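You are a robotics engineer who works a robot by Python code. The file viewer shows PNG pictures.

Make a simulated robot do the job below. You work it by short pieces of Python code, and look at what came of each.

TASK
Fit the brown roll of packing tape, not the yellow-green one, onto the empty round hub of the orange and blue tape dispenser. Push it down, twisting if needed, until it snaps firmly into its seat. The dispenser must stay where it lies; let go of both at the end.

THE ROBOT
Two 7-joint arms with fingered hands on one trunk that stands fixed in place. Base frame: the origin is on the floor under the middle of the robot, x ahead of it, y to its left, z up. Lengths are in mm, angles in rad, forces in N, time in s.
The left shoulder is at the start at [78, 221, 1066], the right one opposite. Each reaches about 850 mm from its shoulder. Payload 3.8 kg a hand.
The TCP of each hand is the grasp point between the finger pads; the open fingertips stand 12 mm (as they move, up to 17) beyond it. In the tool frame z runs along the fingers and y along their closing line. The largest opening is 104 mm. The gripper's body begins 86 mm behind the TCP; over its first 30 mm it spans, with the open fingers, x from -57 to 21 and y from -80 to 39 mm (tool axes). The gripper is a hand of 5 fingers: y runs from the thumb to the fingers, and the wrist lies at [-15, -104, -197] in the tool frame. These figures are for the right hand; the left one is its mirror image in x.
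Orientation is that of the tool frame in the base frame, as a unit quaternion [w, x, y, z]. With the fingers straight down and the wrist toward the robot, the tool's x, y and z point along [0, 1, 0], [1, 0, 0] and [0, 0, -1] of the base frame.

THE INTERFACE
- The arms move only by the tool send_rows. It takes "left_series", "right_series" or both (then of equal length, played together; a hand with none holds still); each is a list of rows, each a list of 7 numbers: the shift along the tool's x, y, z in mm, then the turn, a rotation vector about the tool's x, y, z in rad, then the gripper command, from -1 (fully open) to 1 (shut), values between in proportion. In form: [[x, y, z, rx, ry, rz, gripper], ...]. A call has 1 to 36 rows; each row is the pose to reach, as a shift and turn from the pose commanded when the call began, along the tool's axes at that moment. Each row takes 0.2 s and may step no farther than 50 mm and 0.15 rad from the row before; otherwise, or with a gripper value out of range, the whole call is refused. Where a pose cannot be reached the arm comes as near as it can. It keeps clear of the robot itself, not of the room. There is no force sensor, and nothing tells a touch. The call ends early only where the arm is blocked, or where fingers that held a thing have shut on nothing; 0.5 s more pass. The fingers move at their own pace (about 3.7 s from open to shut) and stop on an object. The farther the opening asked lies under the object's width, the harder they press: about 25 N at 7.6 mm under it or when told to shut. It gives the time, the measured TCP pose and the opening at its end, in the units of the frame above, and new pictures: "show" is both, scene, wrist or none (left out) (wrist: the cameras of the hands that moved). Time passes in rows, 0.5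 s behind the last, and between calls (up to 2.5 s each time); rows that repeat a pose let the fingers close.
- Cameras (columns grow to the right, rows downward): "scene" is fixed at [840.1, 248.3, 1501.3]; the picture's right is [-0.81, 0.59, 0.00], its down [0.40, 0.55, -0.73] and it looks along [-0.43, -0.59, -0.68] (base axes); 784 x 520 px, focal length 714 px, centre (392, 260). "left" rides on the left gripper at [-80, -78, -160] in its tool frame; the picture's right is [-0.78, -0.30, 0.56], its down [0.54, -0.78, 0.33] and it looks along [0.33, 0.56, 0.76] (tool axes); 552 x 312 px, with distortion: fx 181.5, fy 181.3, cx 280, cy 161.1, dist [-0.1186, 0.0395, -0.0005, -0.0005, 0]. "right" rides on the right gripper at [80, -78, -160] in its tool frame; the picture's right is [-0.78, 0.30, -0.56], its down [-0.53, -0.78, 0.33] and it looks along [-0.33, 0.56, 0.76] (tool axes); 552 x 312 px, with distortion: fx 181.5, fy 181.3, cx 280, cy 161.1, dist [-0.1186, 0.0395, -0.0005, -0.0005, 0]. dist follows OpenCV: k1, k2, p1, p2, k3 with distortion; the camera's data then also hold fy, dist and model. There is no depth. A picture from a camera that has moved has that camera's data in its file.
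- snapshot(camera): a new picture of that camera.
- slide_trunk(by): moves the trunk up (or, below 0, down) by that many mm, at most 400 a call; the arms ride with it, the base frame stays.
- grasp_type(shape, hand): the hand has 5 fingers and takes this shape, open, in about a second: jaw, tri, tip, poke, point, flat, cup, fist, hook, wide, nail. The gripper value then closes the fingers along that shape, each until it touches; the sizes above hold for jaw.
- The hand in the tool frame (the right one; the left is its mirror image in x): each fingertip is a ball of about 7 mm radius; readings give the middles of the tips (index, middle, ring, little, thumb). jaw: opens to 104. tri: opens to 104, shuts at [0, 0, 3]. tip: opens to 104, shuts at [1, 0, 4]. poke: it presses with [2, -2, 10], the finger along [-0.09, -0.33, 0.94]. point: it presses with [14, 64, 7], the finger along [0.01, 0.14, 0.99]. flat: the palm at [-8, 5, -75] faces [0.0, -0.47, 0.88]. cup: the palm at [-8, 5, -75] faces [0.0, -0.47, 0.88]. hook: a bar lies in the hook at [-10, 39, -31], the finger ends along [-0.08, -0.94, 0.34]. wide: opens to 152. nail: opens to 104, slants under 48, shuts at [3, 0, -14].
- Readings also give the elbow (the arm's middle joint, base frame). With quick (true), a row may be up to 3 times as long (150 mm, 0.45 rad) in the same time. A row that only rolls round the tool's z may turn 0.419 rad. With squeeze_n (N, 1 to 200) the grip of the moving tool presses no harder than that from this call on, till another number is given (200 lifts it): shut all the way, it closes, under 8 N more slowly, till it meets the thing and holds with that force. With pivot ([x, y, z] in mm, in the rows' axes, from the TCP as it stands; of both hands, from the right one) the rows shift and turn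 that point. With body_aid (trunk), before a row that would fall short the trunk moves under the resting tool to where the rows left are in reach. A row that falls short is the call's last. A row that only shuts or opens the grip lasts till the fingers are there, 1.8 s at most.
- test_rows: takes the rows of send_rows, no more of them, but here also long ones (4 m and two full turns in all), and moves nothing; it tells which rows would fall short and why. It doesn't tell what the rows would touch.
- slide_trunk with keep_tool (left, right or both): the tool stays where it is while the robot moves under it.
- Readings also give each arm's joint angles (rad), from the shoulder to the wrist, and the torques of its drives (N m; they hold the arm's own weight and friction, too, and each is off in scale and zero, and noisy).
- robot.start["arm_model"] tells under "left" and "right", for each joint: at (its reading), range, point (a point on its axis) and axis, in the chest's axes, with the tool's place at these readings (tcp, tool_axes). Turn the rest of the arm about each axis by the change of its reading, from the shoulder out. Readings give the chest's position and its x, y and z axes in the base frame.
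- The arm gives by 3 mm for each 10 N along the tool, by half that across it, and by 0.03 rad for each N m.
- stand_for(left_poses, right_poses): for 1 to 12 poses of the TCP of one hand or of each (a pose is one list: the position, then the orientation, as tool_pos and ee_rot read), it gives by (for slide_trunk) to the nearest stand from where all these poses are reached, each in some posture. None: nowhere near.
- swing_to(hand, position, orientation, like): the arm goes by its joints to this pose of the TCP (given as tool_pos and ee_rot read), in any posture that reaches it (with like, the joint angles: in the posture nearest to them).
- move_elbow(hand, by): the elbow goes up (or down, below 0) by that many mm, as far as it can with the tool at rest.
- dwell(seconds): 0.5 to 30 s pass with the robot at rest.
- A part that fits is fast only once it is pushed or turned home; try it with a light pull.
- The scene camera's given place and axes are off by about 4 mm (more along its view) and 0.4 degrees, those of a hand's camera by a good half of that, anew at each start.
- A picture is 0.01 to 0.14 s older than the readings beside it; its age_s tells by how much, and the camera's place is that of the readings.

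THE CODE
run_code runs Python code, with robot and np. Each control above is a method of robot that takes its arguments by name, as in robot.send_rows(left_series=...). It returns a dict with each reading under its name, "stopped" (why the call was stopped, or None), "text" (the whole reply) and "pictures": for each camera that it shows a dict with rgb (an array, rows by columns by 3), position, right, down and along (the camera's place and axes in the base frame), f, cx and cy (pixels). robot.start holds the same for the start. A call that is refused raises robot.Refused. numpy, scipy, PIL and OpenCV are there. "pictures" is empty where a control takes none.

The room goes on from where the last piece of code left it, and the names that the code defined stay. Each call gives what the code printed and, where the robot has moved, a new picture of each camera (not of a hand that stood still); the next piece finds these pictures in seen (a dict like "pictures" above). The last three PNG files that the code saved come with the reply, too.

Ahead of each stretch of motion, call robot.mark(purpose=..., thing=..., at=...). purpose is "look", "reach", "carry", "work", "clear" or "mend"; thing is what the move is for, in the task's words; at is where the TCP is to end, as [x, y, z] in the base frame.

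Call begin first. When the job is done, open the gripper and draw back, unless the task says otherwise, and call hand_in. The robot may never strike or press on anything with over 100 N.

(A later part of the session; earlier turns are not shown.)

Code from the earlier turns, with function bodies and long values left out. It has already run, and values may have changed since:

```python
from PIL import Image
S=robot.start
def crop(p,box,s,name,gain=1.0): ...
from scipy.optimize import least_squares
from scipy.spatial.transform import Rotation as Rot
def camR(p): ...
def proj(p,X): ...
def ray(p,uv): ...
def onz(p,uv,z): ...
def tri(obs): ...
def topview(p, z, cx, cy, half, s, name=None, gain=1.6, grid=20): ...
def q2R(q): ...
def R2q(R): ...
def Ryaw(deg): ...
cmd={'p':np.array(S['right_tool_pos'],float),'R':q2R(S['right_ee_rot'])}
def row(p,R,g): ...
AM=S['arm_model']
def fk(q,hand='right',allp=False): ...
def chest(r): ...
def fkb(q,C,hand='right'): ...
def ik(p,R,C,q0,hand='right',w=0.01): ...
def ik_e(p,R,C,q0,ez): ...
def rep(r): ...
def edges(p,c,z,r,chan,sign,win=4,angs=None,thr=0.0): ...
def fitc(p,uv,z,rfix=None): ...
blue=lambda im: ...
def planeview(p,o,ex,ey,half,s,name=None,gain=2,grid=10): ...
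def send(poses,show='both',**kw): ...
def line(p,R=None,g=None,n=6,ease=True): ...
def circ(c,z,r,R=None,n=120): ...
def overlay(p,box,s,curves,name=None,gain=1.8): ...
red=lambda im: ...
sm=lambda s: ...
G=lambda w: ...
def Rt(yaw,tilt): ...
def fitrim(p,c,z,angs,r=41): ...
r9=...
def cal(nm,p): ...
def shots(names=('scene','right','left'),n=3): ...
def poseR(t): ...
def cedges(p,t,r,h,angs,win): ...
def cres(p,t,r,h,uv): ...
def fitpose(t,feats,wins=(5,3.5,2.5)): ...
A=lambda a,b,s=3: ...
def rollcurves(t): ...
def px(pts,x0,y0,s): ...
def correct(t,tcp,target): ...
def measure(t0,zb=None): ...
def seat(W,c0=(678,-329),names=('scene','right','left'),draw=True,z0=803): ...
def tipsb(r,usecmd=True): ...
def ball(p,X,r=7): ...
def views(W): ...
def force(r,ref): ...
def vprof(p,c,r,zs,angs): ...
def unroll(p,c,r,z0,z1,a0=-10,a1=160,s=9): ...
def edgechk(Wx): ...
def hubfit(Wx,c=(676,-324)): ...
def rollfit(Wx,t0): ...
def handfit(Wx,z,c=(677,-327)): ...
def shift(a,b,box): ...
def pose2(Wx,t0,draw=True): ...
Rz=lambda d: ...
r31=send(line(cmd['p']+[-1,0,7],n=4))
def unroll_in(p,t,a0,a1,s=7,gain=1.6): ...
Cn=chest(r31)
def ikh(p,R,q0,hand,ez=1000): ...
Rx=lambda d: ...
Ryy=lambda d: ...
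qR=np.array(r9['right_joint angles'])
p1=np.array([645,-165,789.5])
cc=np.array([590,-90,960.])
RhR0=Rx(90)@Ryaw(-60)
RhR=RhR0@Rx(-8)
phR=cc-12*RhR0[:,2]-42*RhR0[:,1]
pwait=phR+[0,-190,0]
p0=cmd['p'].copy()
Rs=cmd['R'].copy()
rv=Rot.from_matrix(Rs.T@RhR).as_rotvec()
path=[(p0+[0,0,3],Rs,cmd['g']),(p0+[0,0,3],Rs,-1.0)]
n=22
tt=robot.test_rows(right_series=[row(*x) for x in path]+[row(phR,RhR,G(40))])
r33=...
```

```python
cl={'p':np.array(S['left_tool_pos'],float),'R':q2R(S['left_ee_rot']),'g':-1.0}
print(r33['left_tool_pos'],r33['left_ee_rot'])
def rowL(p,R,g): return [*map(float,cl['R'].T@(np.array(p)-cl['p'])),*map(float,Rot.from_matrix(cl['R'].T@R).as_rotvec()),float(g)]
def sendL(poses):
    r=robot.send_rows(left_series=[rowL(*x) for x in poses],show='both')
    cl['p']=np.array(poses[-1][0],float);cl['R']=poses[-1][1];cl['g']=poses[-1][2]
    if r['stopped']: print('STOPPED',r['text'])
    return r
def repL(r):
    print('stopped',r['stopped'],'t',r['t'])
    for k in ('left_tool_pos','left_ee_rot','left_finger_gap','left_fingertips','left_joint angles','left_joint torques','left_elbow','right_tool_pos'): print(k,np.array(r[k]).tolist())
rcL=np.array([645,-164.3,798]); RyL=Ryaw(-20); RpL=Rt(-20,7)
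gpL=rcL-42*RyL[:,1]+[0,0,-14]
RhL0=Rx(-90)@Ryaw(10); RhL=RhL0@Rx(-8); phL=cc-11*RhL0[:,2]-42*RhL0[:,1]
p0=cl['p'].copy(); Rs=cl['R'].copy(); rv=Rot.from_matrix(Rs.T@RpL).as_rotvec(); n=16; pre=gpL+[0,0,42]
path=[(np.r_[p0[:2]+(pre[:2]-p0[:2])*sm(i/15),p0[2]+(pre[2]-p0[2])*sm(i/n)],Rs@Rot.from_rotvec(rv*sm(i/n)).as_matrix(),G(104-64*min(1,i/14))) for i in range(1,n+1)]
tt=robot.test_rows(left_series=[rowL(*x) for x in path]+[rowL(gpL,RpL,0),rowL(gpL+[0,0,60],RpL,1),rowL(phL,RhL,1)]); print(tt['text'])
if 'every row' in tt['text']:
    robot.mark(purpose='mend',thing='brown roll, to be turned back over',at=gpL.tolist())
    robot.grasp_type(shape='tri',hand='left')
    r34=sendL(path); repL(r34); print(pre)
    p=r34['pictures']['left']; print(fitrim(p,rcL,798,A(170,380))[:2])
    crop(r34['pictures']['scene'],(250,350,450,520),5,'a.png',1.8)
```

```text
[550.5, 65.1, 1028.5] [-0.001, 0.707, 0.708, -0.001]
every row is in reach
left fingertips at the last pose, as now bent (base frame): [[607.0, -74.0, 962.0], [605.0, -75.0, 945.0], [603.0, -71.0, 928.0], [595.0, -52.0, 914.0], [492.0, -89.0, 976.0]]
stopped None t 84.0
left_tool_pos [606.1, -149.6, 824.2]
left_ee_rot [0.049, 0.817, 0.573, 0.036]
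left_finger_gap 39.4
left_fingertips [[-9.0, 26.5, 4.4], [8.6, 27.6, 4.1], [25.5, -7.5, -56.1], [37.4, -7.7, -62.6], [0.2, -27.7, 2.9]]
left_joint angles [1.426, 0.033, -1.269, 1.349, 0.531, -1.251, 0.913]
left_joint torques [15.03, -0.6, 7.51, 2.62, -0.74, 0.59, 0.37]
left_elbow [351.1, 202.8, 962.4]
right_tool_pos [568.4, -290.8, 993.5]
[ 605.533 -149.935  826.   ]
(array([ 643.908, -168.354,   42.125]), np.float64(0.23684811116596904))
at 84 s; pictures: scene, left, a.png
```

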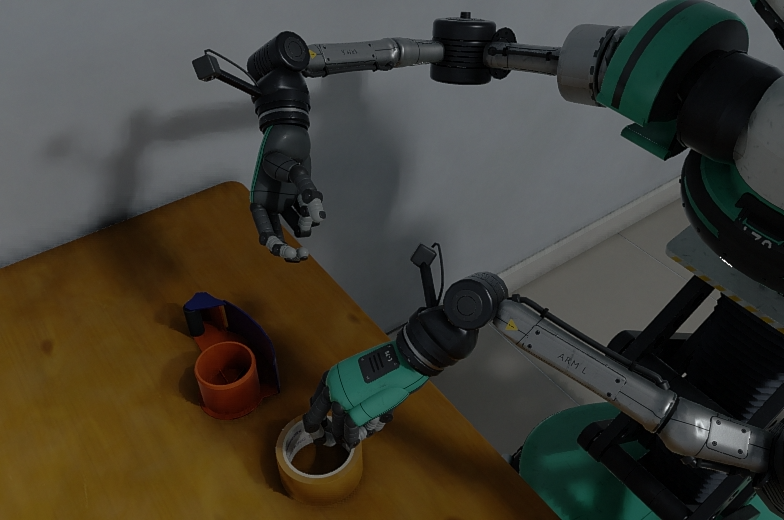

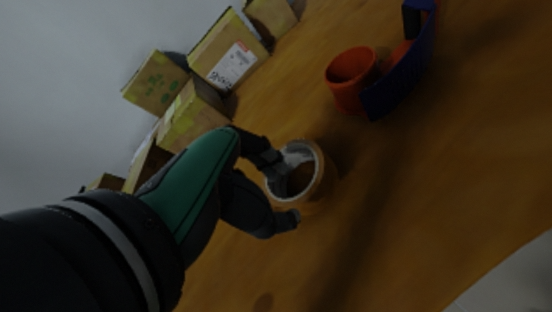

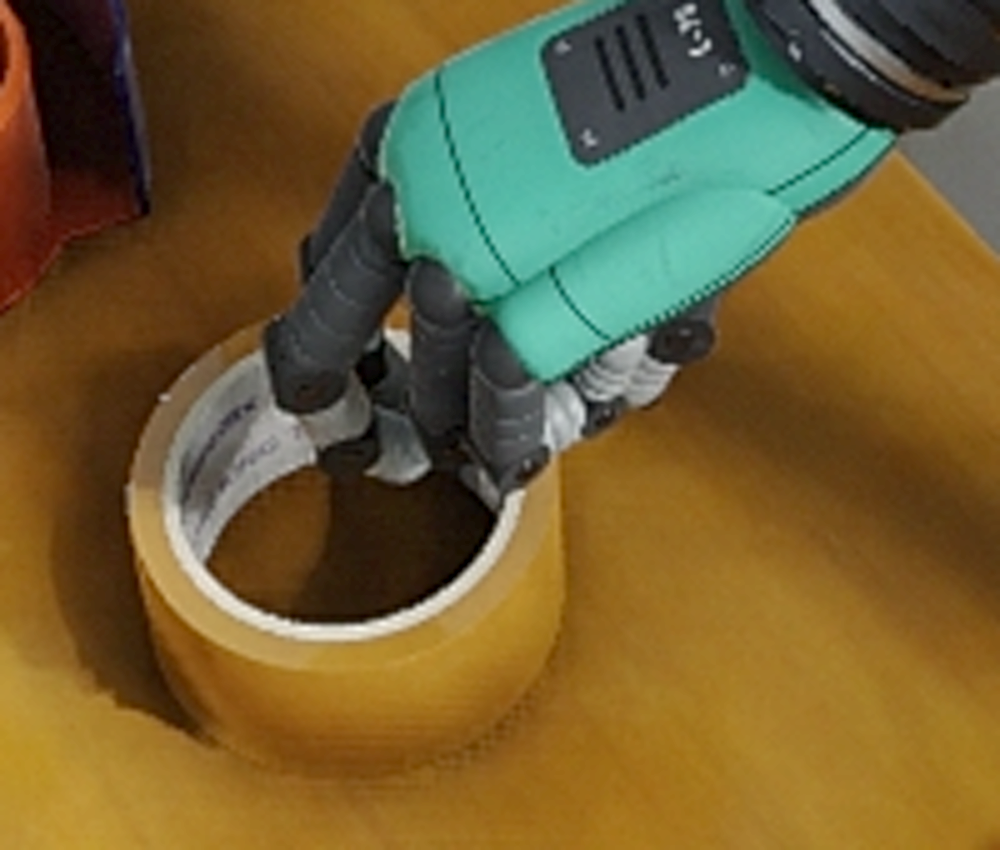

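```python
gpL=np.array([644,-166.3,799])-42*RyL[:,1]+[0,0,-14]
p0=cl['p'].copy()
path=[(p0+(gpL-p0)*sm(i/5),RpL,G(40-16*i/5)) for i in range(1,6)]+[(gpL,RpL,1.0)]
r35=sendL(path); repL(r35)
if 5<r35['left_finger_gap']<16:
    r36=sendL([(gpL+[0,0,14*sm(i/3)],RpL,1.0) for i in range(1,4)]); repL(r36)
    Image.fromarray(np.hstack([overlay(x['pictures']['left'],(220,110,340,250),5,[],gain=1.6) for x in (r35,r36)])).save('a.png')
    Image.fromarray(np.hstack([overlay(x['pictures']['scene'],(255,380,405,520),5,[],gain=1.6) for x in (r35,r36)])).save('b.png')
```

```text
stopped None t 87.4
left_tool_pos [604.5, -151.6, 783.5]
left_ee_rot [0.049, 0.817, 0.573, 0.036]
left_finger_gap 12.9
left_fingertips [[-7.4, 11.6, 2.8], [9.4, 12.4, 3.5], [24.9, -5.1, -64.6], [37.0, -5.9, -70.4], [0.2, -9.2, 0.9]]
left_joint angles [1.375, 0.031, -1.321, 1.314, 0.485, -1.18, 0.948]
left_joint torques [16.19, -1.61, 7.76, 2.63, -0.77, 0.76, 0.27]
left_elbow [346.0, 201.0, 950.0]
right_tool_pos [568.5, -290.8, 993.5]
stopped None t 88.5
left_tool_pos [603.8, -152.3, 798.3]
left_ee_rot [0.047, 0.817, 0.573, 0.035]
left_finger_gap 12.6
left_fingertips [[-7.4, 11.6, 2.8], [9.4, 12.4, 3.5], [25.0, -4.1, -65.7], [37.0, -5.9, -70.4], [0.2, -9.2, 0.9]]
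left_joint angles [1.393, 0.03, -1.304, 1.325, 0.501, -1.208, 0.937]
left_joint torques [15.83, -2.44, 8.0, 2.24, -0.8, 0.76, 0.28]
left_elbow [350.7, 201.6, 954.6]
right_tool_pos [568.5, -290.8, 993.4]
at 89 s; pictures: scene, left, a.png, b.png
```

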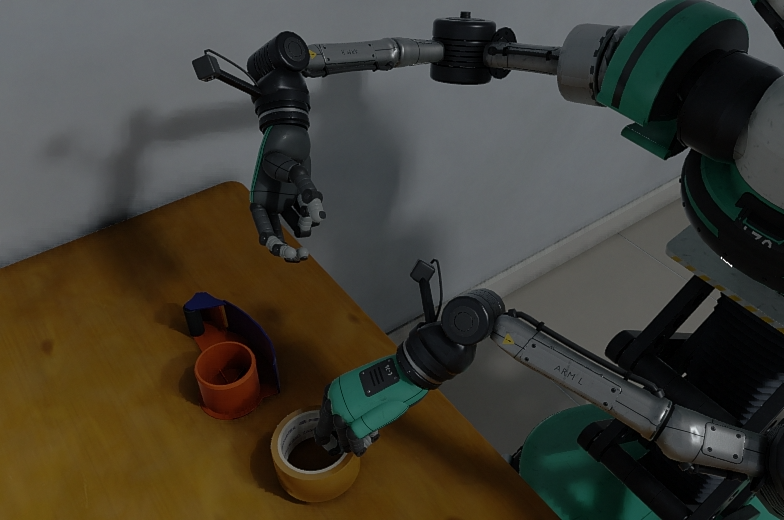

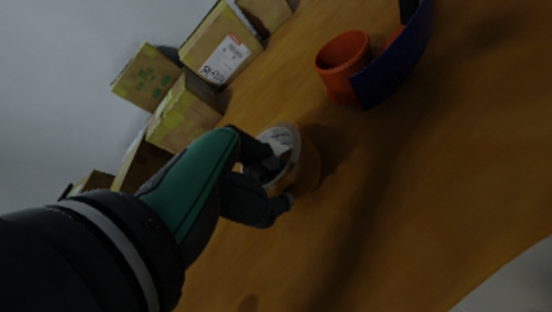

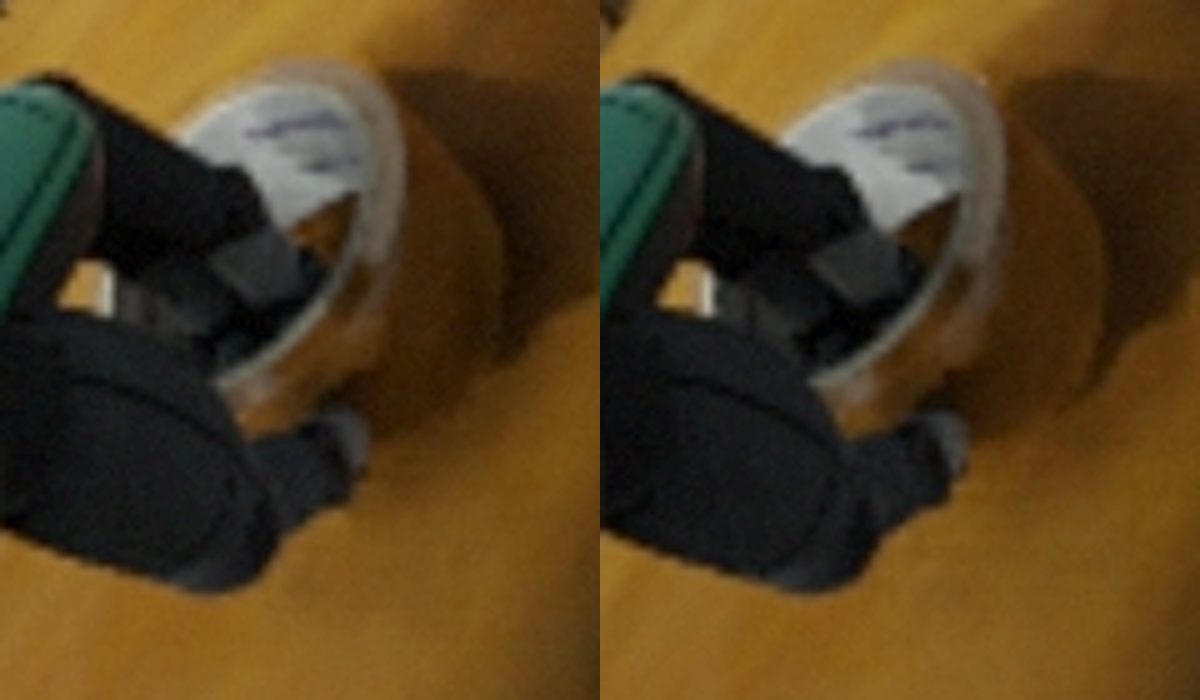

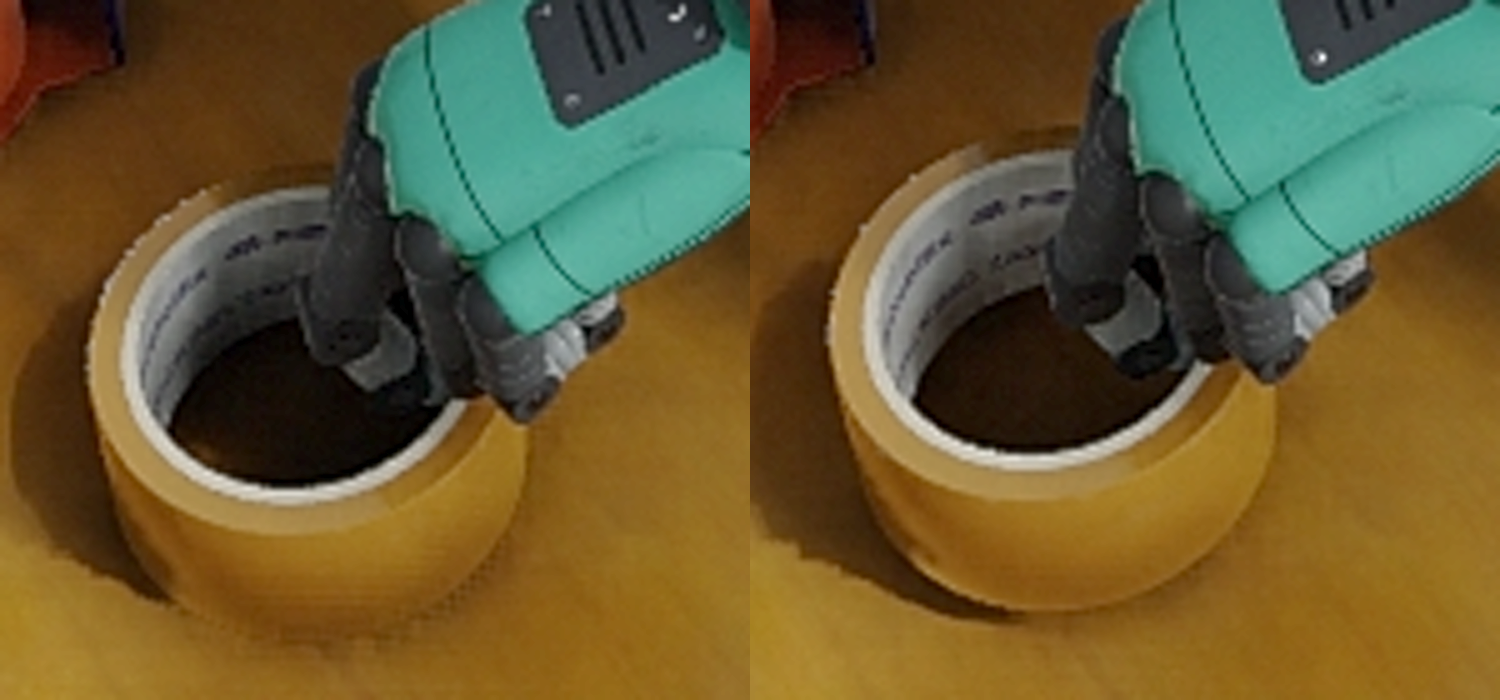

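```python
RhL=RhL0@Rx(-7); phL=cc-10*RhL0[:,2]-44*RhL0[:,1]
p0=cl['p'].copy(); Rs=cl['R'].copy(); rv=Rot.from_matrix(Rs.T@RhL).as_rotvec(); n=24; print(np.linalg.norm(rv))
path=[(np.r_[p0[:2]+(phL[:2]-p0[:2])*sm(i/20),p0[2]+(phL[2]-p0[2])*sm(i/22)],Rs@Rot.from_rotvec(rv*sm((i-2)/(n-2))).as_matrix(),1.0) for i in range(1,n+1)]
tt=robot.test_rows(left_series=[rowL(*x) for x in path]); print(tt['text'])
if 'every row' in tt['text']:
    robot.mark(purpose='mend',thing='brown roll, to be turned back over',at=phL.tolist())
    r37=sendL(path); repL(r37)
    W37=shots(('scene','right'))
    Ra=Rx(90)  # roll frame: z toward the right hand (-Y)
    def curvesR(c,R):
        b=c+R@[0,0,-48]
        return [(circ(c,c[2],41,R),(255,0,0)),(circ(c,c[2],48.2,R),(0,255,0)),(circ(b,b[2],48.2,R),(0,255,255)),(circ(b,b[2],41,R),(255,255,0))]
    cf=cc+[0,-24,0]
    overlay(W37['scene'],(310,280,500,450),5,curvesR(cf,Ra),'a.png');overlay(W37['right'],(170,120,330,260),6,curvesR(cf,Ra),'b.png')
```

```text
1.6378338249998226
every row is in reach
left fingertips at the last pose, as now bent (base frame): [[561.0, -81.0, 971.0], [558.0, -81.0, 954.0], [531.0, -15.0, 944.0], [527.0, -11.0, 932.0], [539.0, -82.0, 968.0]]
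stopped None t 93.6
left_tool_pos [547.8, -79.9, 967.8]
left_ee_rot [0.481, 0.424, 0.575, -0.508]
left_finger_gap 12.2
left_fingertips [[-7.4, 11.6, 2.8], [9.4, 12.4, 3.5], [25.0, -4.1, -65.7], [37.0, -5.9, -70.4], [1.1, -8.9, 1.5]]
left_joint angles [0.668, 0.374, -0.611, 2.056, 0.567, -0.679, 1.765]
left_joint torques [10.63, -0.33, 5.41, 5.7, -0.22, 1.74, 0.25]
left_elbow [212.9, 313.3, 821.6]
right_tool_pos [568.5, -290.7, 993.4]
at 94 s; pictures: scene, left, a.png, b.png
```

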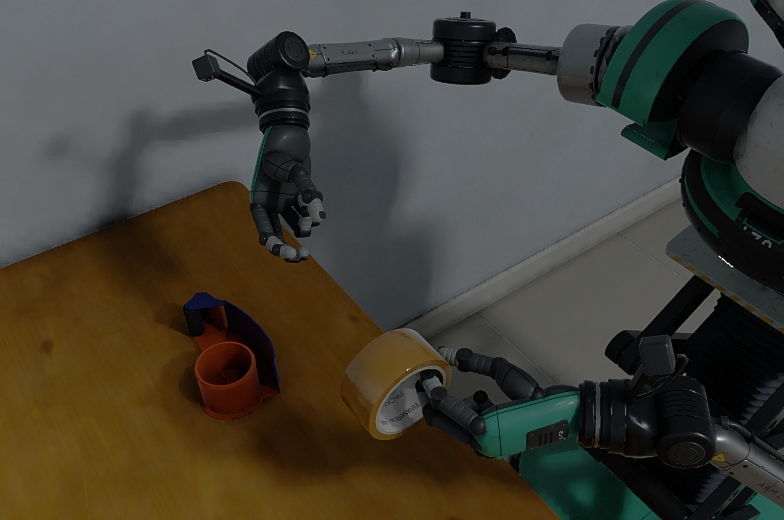

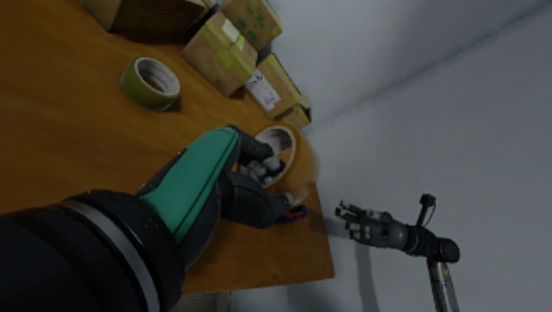

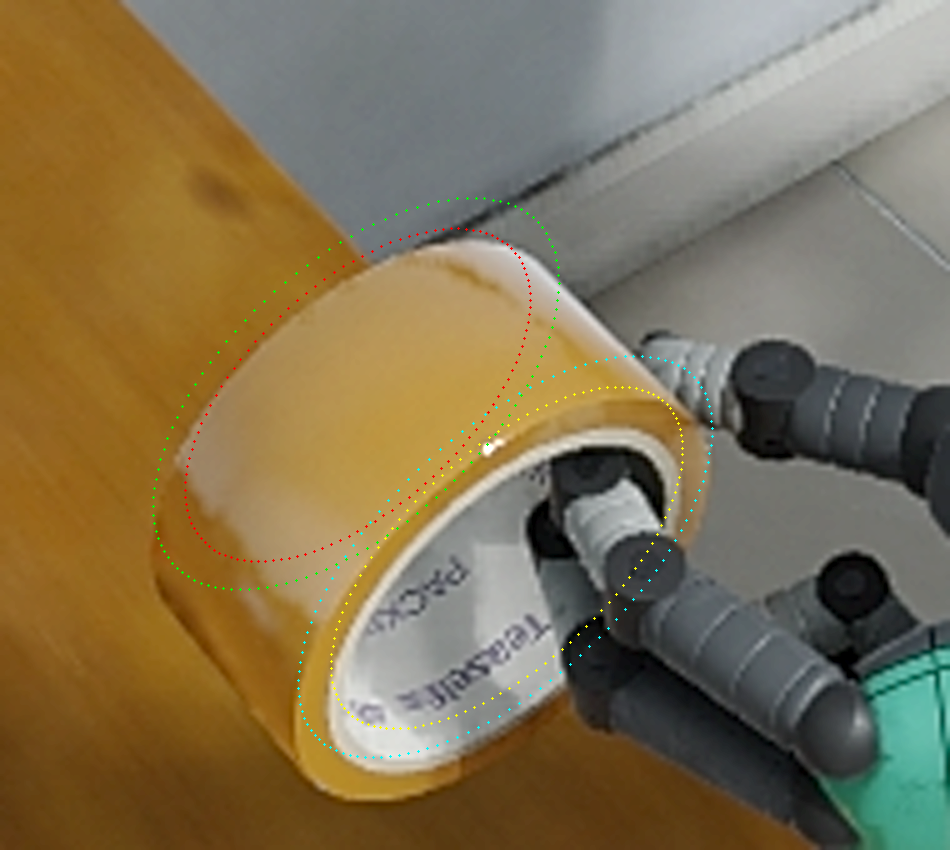

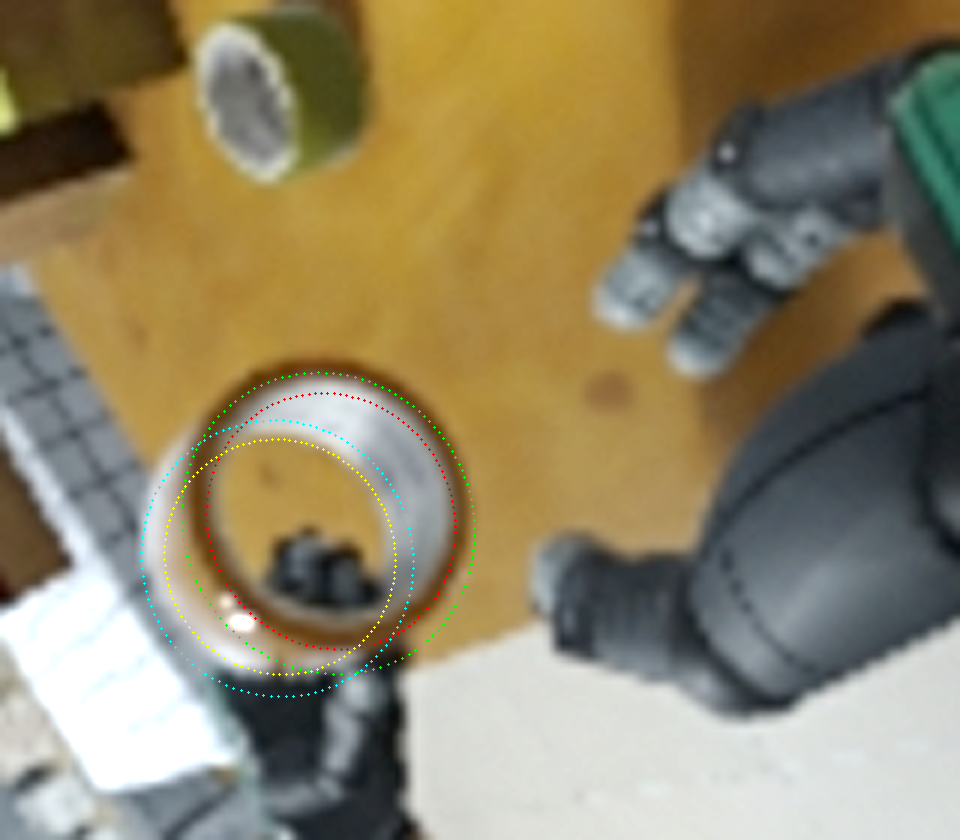

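```python
def cresR(p,c,R,r,h,d):
    o=R.T@(p['position']-c); d=d@R; X=o+d*((h-o[2])/d[:,2])[:,None]; return np.linalg.norm(X[:,:2],axis=1)-r
RR=lambda t: Rot.from_rotvec([t[3],0,t[4]]).as_matrix()@Ra
man=[(W37['scene'],41,-48,px([(329,705),(352,610),(420,520),(510,455),(610,426),(668,452),(678,500),(345,752),(400,773),(480,752),(550,705)],310,280,5)),
(W37['scene'],48.2,0,px([(178,455),(230,370),(300,305),(380,260),(470,238)],310,280,5)),
(W37['scene'],48.2,-48,px([(370,801),(450,784),(540,738),(710,480)],310,280,5)),
(W37['right'],41,0,px([(325,377),(410,405),(454,495),(425,585),(340,622),(255,590),(208,500),(235,415)],170,120,6))]
s=least_squares(lambda t:np.concatenate([cresR(p,t[:3],RR(t),r,h,ray(p,uv)) for p,r,h,uv in man]),np.r_[cf,0,0]); th_=s.x; print(th_,s.fun)
overlay(W37['scene'],(310,280,500,450),5,curvesR(th_[:3],RR(th_)),'a.png');overlay(W37['right'],(170,120,330,260),6,curvesR(th_[:3],RR(th_)),'b.png')
_=overlay(r37['pictures']['left'],(220,110,340,250),6,curvesR(th_[:3],RR(th_)),'c.png')
```

```text
[ 594.658 -109.663  953.363    0.04     0.007] [-0.692  0.972  1.188 -0.077 -0.44   0.319  0.43  -0.726 -0.493  0.295  0.278 -1.497 -0.154 -0.202 -0.544  0.609 -0.917 -1.223  0.964  1.177  0.434
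  2.839  0.599 -1.193 -0.909  0.671  1.804  1.334]
at 94 s; pictures: a.png, b.png, c.png
```

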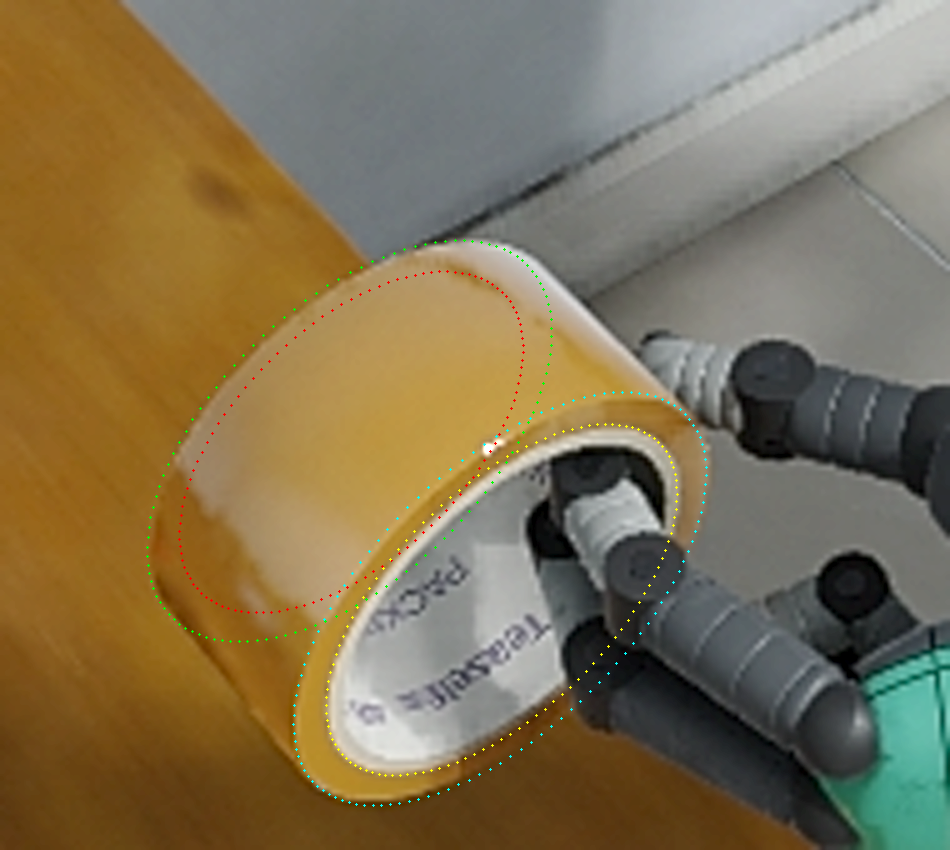

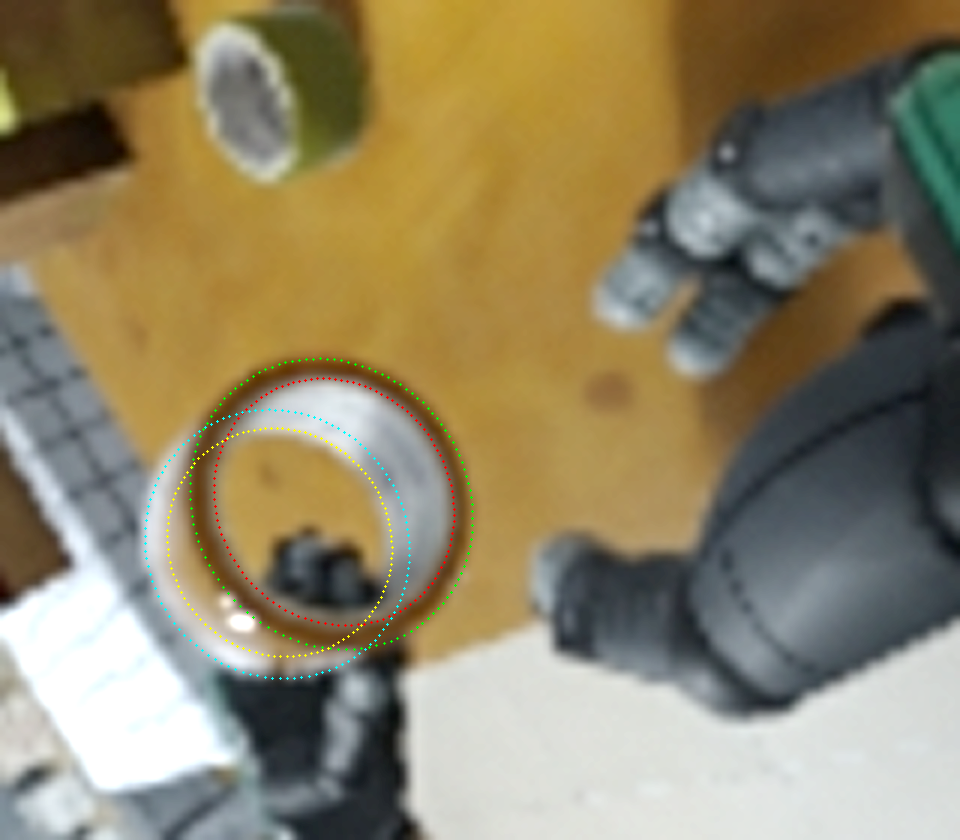

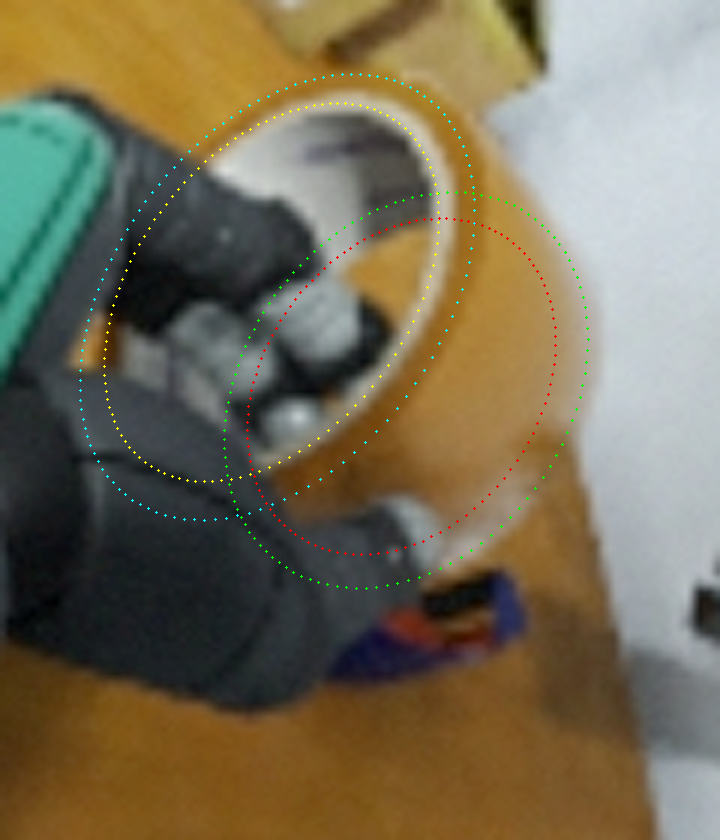

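```python
cf=np.array([594.3,-110.5,954.]); Rt_=Rot.from_rotvec([0.035,0,0.005]).as_matrix()
RhR0=Rt_@Rx(90)@Ryaw(-74); RhR=RhR0@Rx(-7.5); phR=cf+13.5*RhR0[:,2]-42*RhR0[:,1]
path=line(phR-42*RhR0[:,2],RhR,G(34),n=9)
tt=robot.test_rows(right_series=[row(*x) for x in path]+[row(phR,RhR,0)]); print(tt['text'])
if 'every row' in tt['text']:
    robot.mark(purpose='mend',thing='brown roll, taken over from the left hand',at=phR.tolist())
    r38=send(path); rep(r38); print(cmd['p'])
    W38=shots()
    overlay(W38['scene'],(290,240,500,450),5,curvesR(cf,Rt_@Ra),'a.png');overlay(W38['right'],(190,120,330,260),7,curvesR(cf,Rt_@Ra),'b.png')
```

```text
every row is in reach
right fingertips at the last pose, as now bent (base frame): [[598.0, -97.0, 967.0], [582.0, -96.0, 962.0], [555.0, -152.0, 996.0], [543.0, -157.0, 994.0], [575.0, -92.0, 1017.0]]
stopped None t 95.9
right_tool_pos [582.5, -139.7, 988.6]
right_ee_rot [-0.663, 0.735, 0.092, 0.106]
right_finger_gap 34.5
right_fingertips [[9.3, 24.7, 4.3], [-9.3, 23.9, 3.3], [-25.3, -6.9, -54.8], [-37.0, -7.6, -62.1], [0.4, -25.1, 3.4]]
right_joint angles [1.272, 0.944, -0.728, 1.634, -1.276, 1.339, -1.14]
right_joint torques [12.41, 4.41, 7.91, 3.13, 0.72, -0.69, -0.2]
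right_elbow [248.2, -447.0, 988.4]
chest position [39.4, -0.5, 1074.7]
tool z [ 0.034  0.995 -0.098]
[ 582.869 -140.453  993.35 ]
at 96 s; pictures: scene, right, a.png, b.png
```

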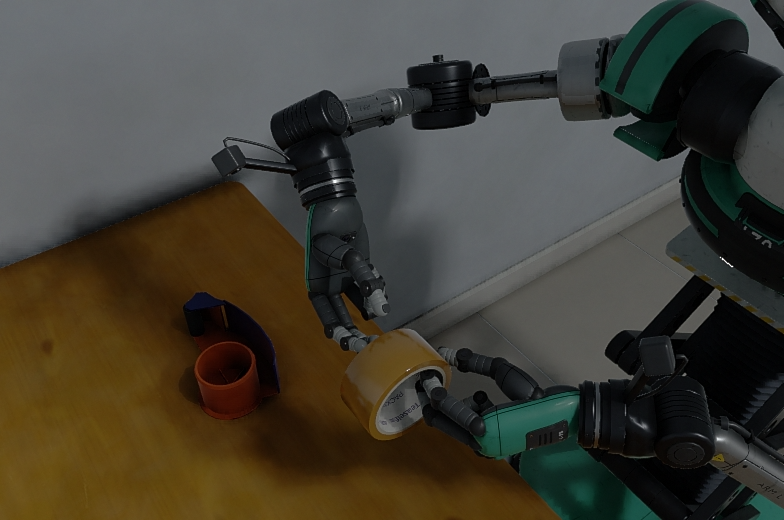

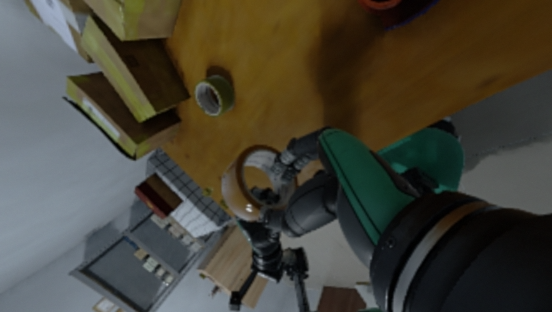

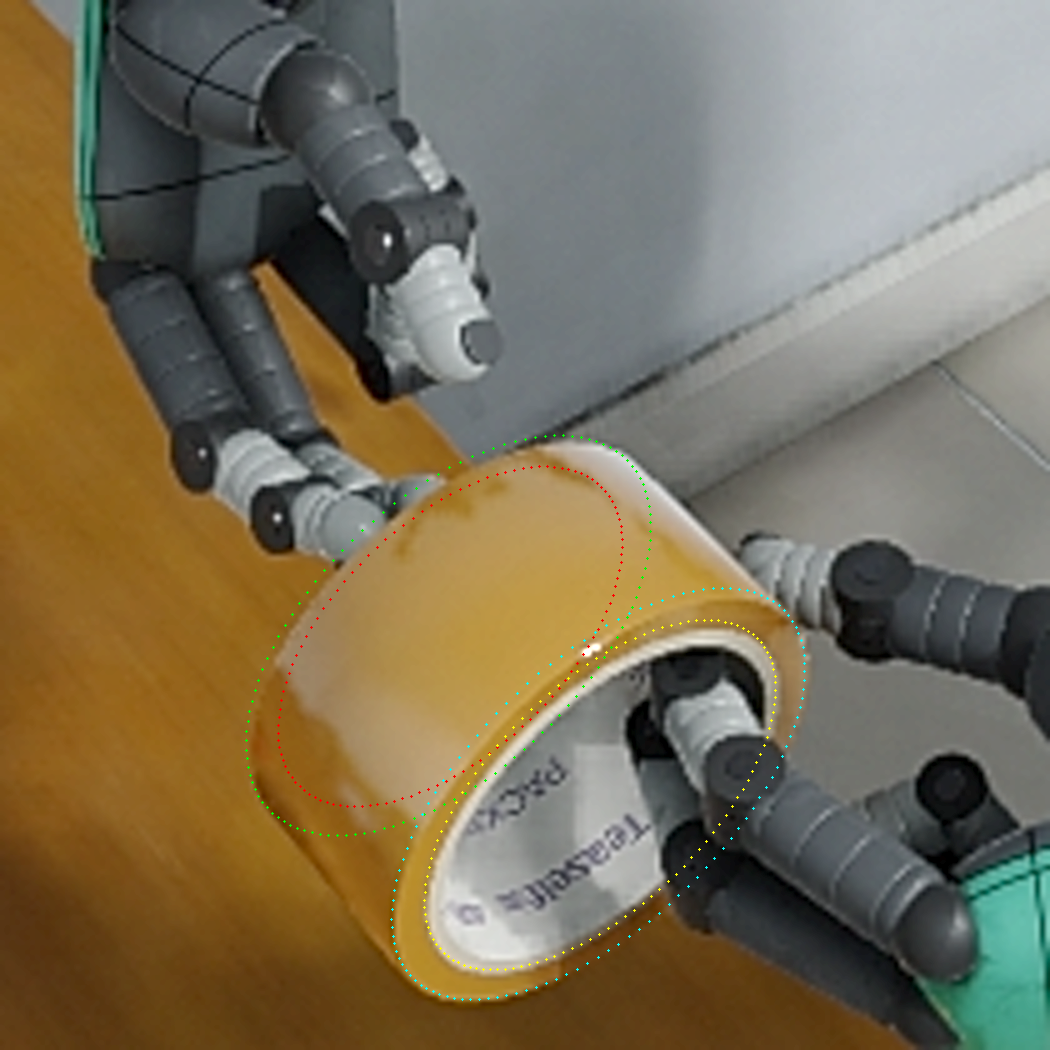

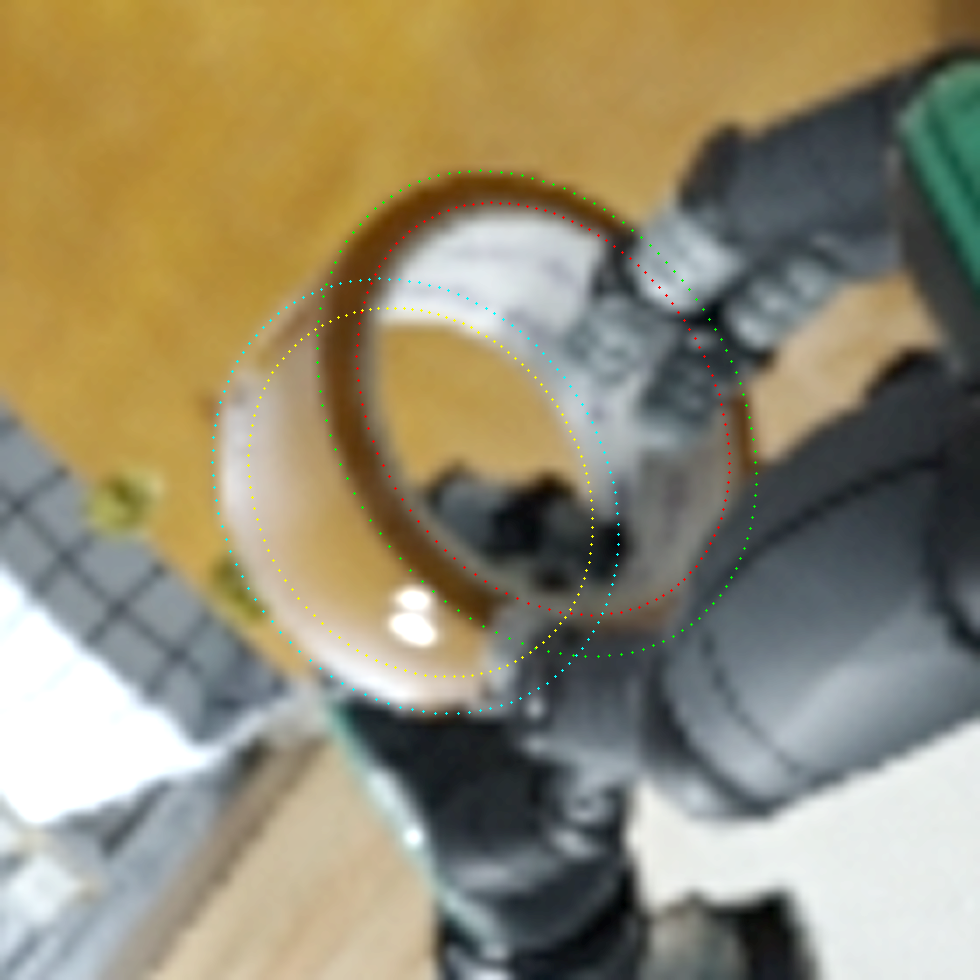

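```python
r39=send(line(phR+[0,0,3.3],RhR,G(24),n=6)); rep(r39); print(phR)
err=np.array(r39['right_tool_pos'])-phR; print(err)
if np.linalg.norm(err)<4 and not r39['stopped']:
    r40=send([(cmd['p'],cmd['R'],1.0)]); rep(r40); repL(r40)
W40=shots()
overlay(W40['scene'],(290,240,500,450),5,curvesR(cf,Rt_@Ra),'a.png');overlay(W40['right'],(200,110,340,250),7,curvesR(cf,Rt_@Ra),'b.png');_=overlay(W40['left'],(220,110,360,250),6,[],'c.png')
```

```text
stopped None t 97.6
right_tool_pos [584.1, -97.3, 993.1]
right_ee_rot [-0.663, 0.735, 0.092, 0.106]
right_finger_gap 23.2
right_fingertips [[8.1, 18.5, 3.7], [-9.1, 18.8, 3.7], [-26.2, -6.6, -55.9], [-36.3, -8.6, -62.7], [-0.2, -19.8, 2.8]]
right_joint angles [1.306, 0.871, -0.766, 1.665, -1.339, 1.306, -1.047]
right_joint torques [13.0, 2.69, 7.57, 3.04, 0.53, -0.77, -0.15]
right_elbow [266.9, -431.5, 983.5]
chest position [39.4, -0.5, 1074.7]
tool z [ 0.034  0.995 -0.098]
[582.659 -98.479 994.82 ]
[ 1.441  1.179 -1.72 ]
stopped None t 99.3
right_tool_pos [584.8, -97.2, 994.1]
right_ee_rot [-0.664, 0.735, 0.091, 0.106]
right_finger_gap 5.0
right_fingertips [[10.1, 7.6, 4.1], [-8.9, 5.8, 3.5], [-24.8, -7.1, -60.6], [-35.8, -7.2, -66.3], [0.3, -14.9, 2.9]]
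right_joint angles [1.306, 0.871, -0.766, 1.665, -1.337, 1.306, -1.045]
right_joint torques [13.02, 2.93, 7.18, 1.86, 0.23, -0.48, -0.21]
right_elbow [266.9, -431.5, 983.5]
chest position [39.4, -0.5, 1074.7]
tool z [ 0.035  0.995 -0.096]
stopped None t 99.3
left_tool_pos [549.3, -81.4, 966.1]
left_ee_rot [0.48, 0.424, 0.576, -0.508]
left_finger_gap 11.4
left_fingertips [[-8.0, 10.7, 2.8], [9.4, 11.6, 2.3], [25.0, -4.1, -65.7], [37.0, -5.9, -70.4], [0.3, -10.5, 1.9]]
left_joint angles [0.668, 0.372, -0.613, 2.053, 0.567, -0.679, 1.763]
left_joint torques [11.94, -0.51, 5.89, 7.22, -0.02, 1.94, 0.22]
left_elbow [214.5, 308.4, 821.9]
right_tool_pos [584.8, -97.2, 994.1]
at 99 s; pictures: scene, right, a.png, b.png, c.png
```

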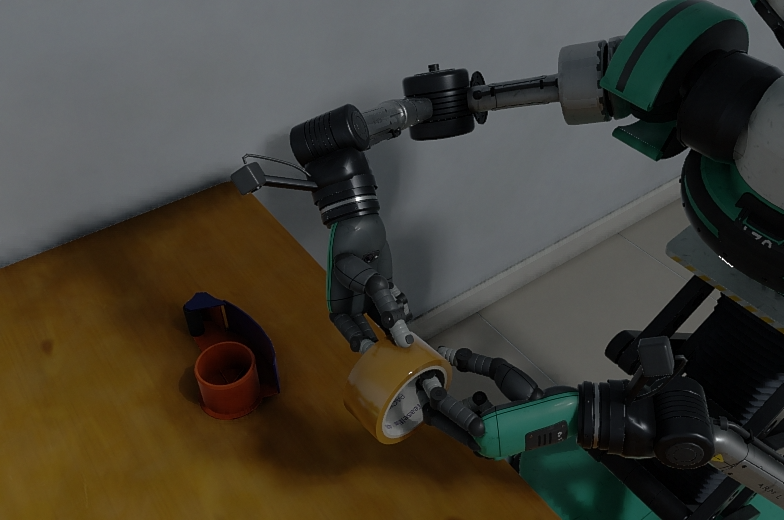

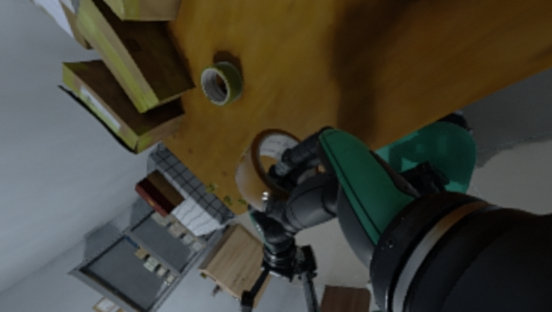

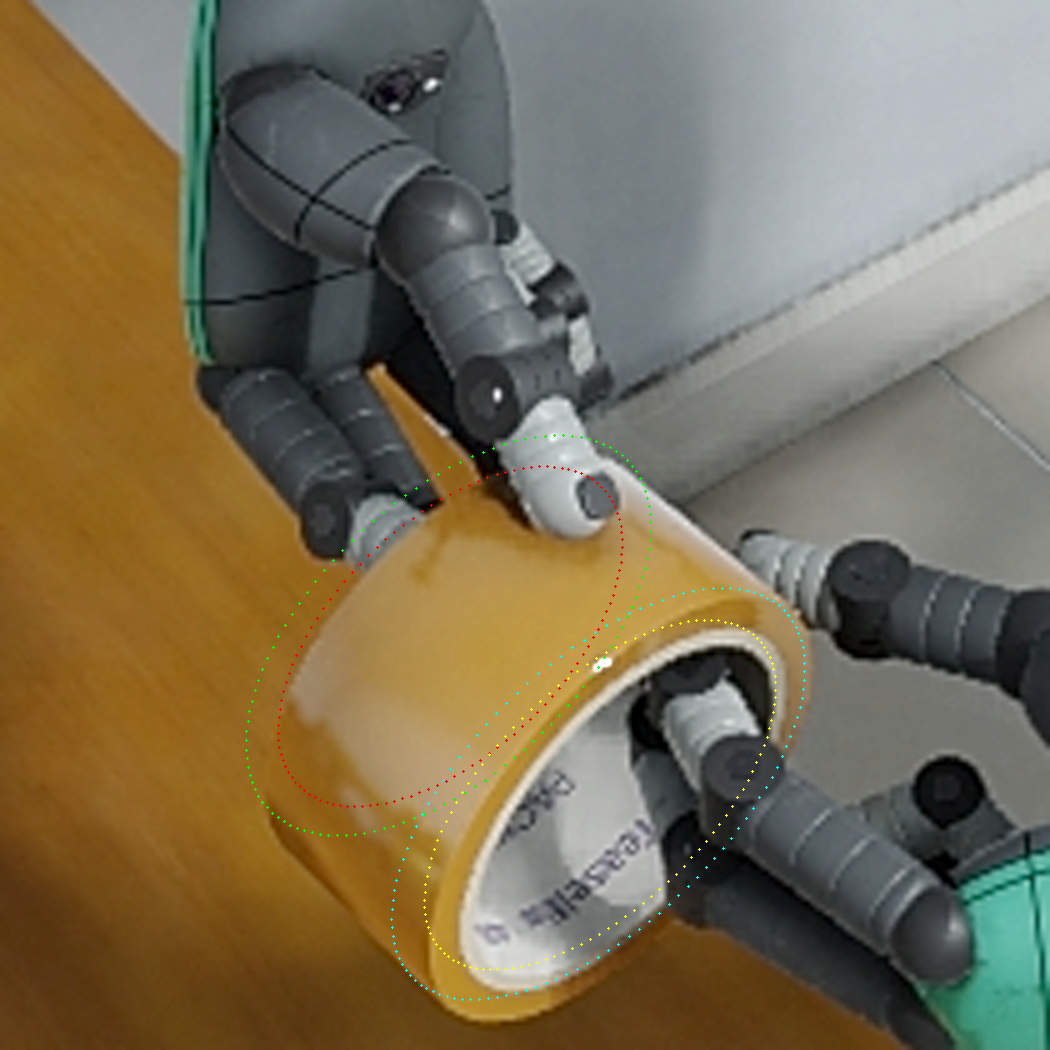

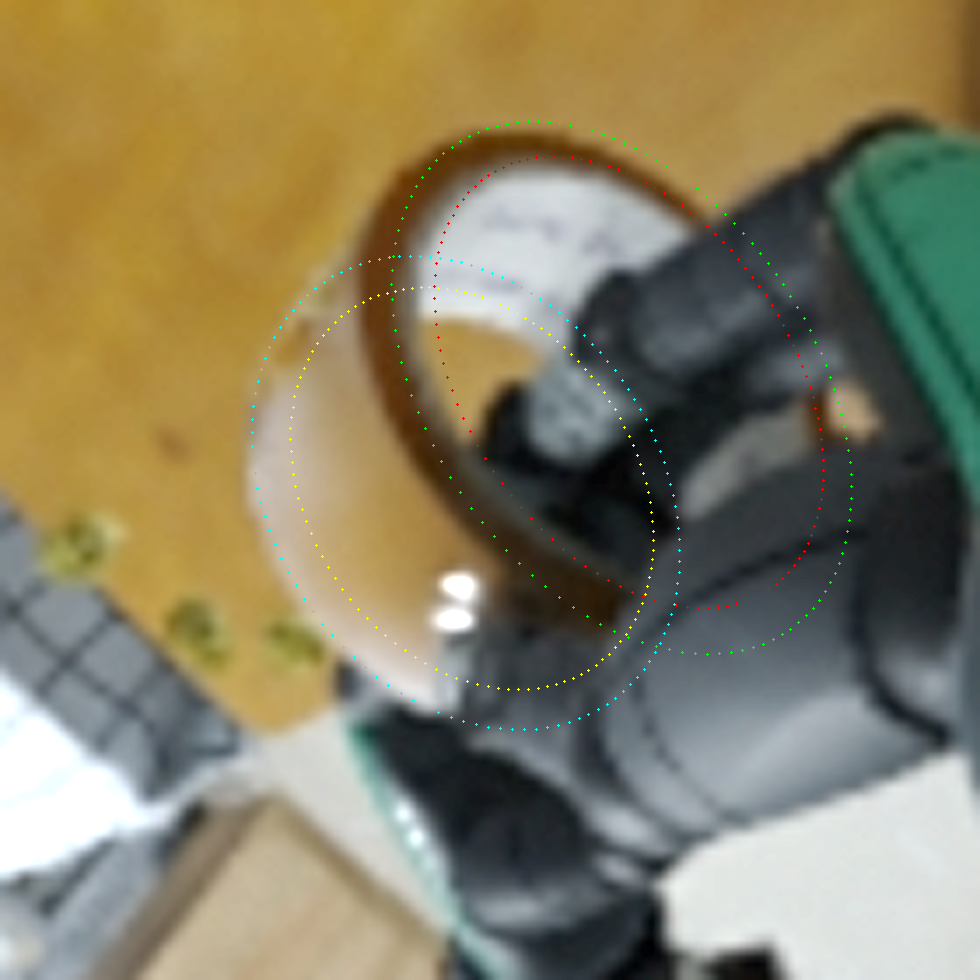

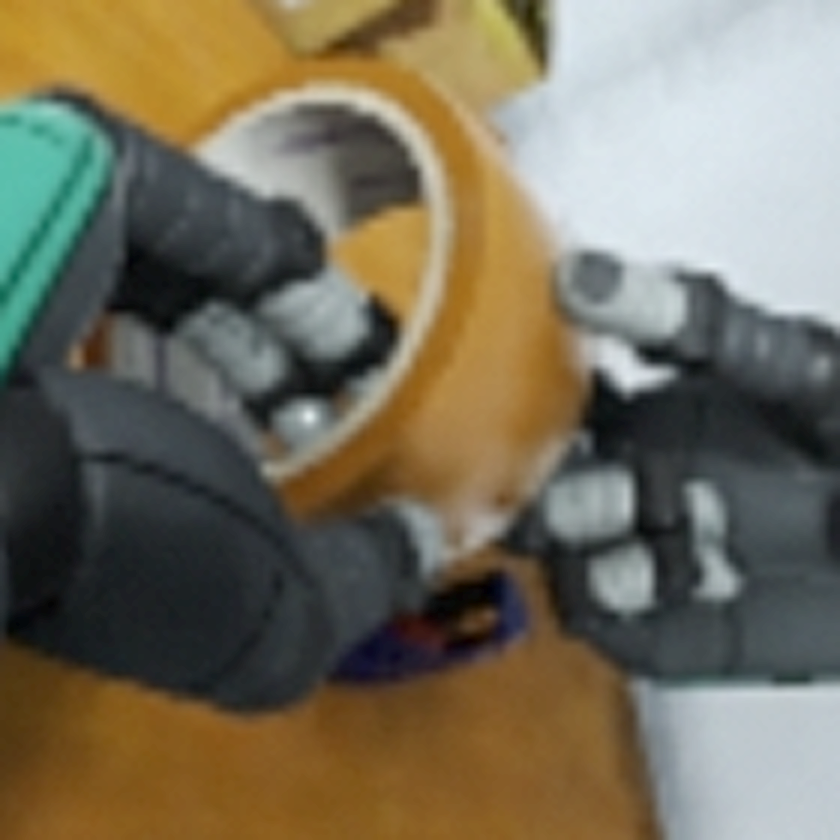

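```python
man=[(W40['scene'],41,-48,px([(461,920),(478,835),(530,745),(610,672),(705,630),(770,650),(785,700),(480,972),(535,989),(600,962),(660,915)],290,240,5)),
(W40['scene'],48.2,0,px([(290,680),(330,610),(380,548),(440,502)],290,240,5)),
(W40['scene'],48.2,-48,px([(500,1021),(580,1000),(660,947),(812,680)],290,240,5)),
(W40['right'],41,0,px([(685,235),(600,180),(530,165),(450,195),(408,285),(425,400),(480,490),(560,560)],200,110,7))]
s=least_squares(lambda t:np.concatenate([cresR(p,t[:3],RR(t),r,h,ray(p,uv)) for p,r,h,uv in man]),np.r_[cf,0,0]); t2=s.x; print(t2,s.fun)
T=tipsb(r40,False); L=(T-t2[:3])@RR(t2); print('right tips r,h',np.linalg.norm(L[:,:2],axis=1),L[:,2])
TL=(np.array(r40['left_fingertips'])@q2R(r40['left_ee_rot']).T+r40['left_tool_pos'])[[0,1,4]]; L=(TL-t2[:3])@RR(t2); print('left tips r,h',np.linalg.norm(L[:,:2],axis=1),L[:,2])
print('axis in right tool',q2R(r40['right_ee_rot']).T@RR(t2)[:,2])
```

```text
[ 596.236 -105.7    953.036    0.052    0.077] [-1.23   0.313  1.902  0.666 -0.624 -0.899 -0.315 -1.291 -0.208 -0.589 -1.255 -1.113 -0.944 -0.243 -1.243 -0.444  0.446  1.484 -0.378 -0.098  1.004
  0.994 -0.044 -0.319  0.543  0.748  0.633]
right tips r,h [35.575 36.408 56.118] [-13.503 -14.496 -16.854]
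left tips r,h [37.272 35.096 56.774] [-26.405 -26.314 -26.174]
axis in right tool [ 0.067  0.172 -0.983]
at 99 s; pictures: none, as the robot has not moved
```

```python
robot.mark(purpose='clear',thing='brown roll, left hand lets go',at=[549.5,66,1030])
r41=sendL([(cl['p'],cl['R'],G(26))]); print(r41['left_finger_gap'],r41['right_finger_gap'],r41['right_fingertips'])
pr=robot.snapshot(camera='right')['pictures']['right']
d,v=shift(W40['right'],pr,(250,128,300,185)); print(d,v)
if r41['right_finger_gap']>3.5 and np.abs(d).max()<7 and v>0.7:
    p0=cl['p'].copy(); Rs=cl['R'].copy(); pe=np.array([549.5,66,1020.]); Rend=Ryaw(-8); rv=Rot.from_matrix(Rs.T@Rend).as_rotvec(); n=21
    path=[]
    for i in range(1,n+1):
        s2=sm((i-4)/(n-4)); p=p0+(pe-p0)*s2; p[1]=p0[1]+(pe[1]-p0[1])*sm(i/12)
        path.append((p,Rs@Rot.from_rotvec(rv*s2).as_matrix(),G(26+78*np.clip((i-5)/15,0,1))))
    tt=robot.test_rows(left_series=[rowL(*x) for x in path]); print(tt['text'])
    if 'every row' in tt['text']:
        r42=sendL(path); repL(r42); print(r42['right_finger_gap'],r42['right_fingertips'])
W42=shots(('scene','right'))
Image.fromarray(np.hstack([overlay(x,(220,110,340,250),5,[],gain=1.6) for x in (W40['right'],pr,W42['right'])])).save('a.png')
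```

```text
25.4 6.4 [[8.1, 7.4, 4.0], [-9.3, 6.9, 2.6], [-25.7, -4.5, -65.4], [-38.1, -5.3, -69.1], [0.0, -14.6, 1.9]]
[ 1.6 -1. ] 0.98
every row is in reach
left fingertips at the last pose, as now bent (base frame): [[569.0, 55.0, 1015.0], [571.0, 72.0, 1015.0], [546.0, 92.0, 1076.0], [548.0, 103.0, 1083.0], [530.0, 69.0, 1016.0]]
stopped None t 105.3
left_tool_pos [550.6, 66.5, 1018.9]
left_ee_rot [-0.002, 0.756, 0.655, 0.0]
left_finger_gap 102.8
left_fingertips [[-9.2, 58.3, 3.6], [8.2, 58.4, 4.1], [24.5, -6.5, -55.5], [37.5, -8.1, -62.1], [0.1, -59.0, 1.9]]
left_joint angles [1.696, 0.567, -0.988, 1.855, 1.038, -1.756, 0.918]
left_joint torques [13.72, 1.72, 7.27, -0.79, -0.67, 0.65, 0.3]
left_elbow [338.4, 359.3, 1050.6]
right_tool_pos [583.7, -96.2, 993.3]
6.8 [[8.4, 6.9, 3.3], [-9.3, 6.9, 2.6], [-25.7, -4.5, -65.4], [-38.1, -5.3, -69.1], [-1.3, -15.1, 2.4]]
at 105 s; pictures: scene, left, a.png
```

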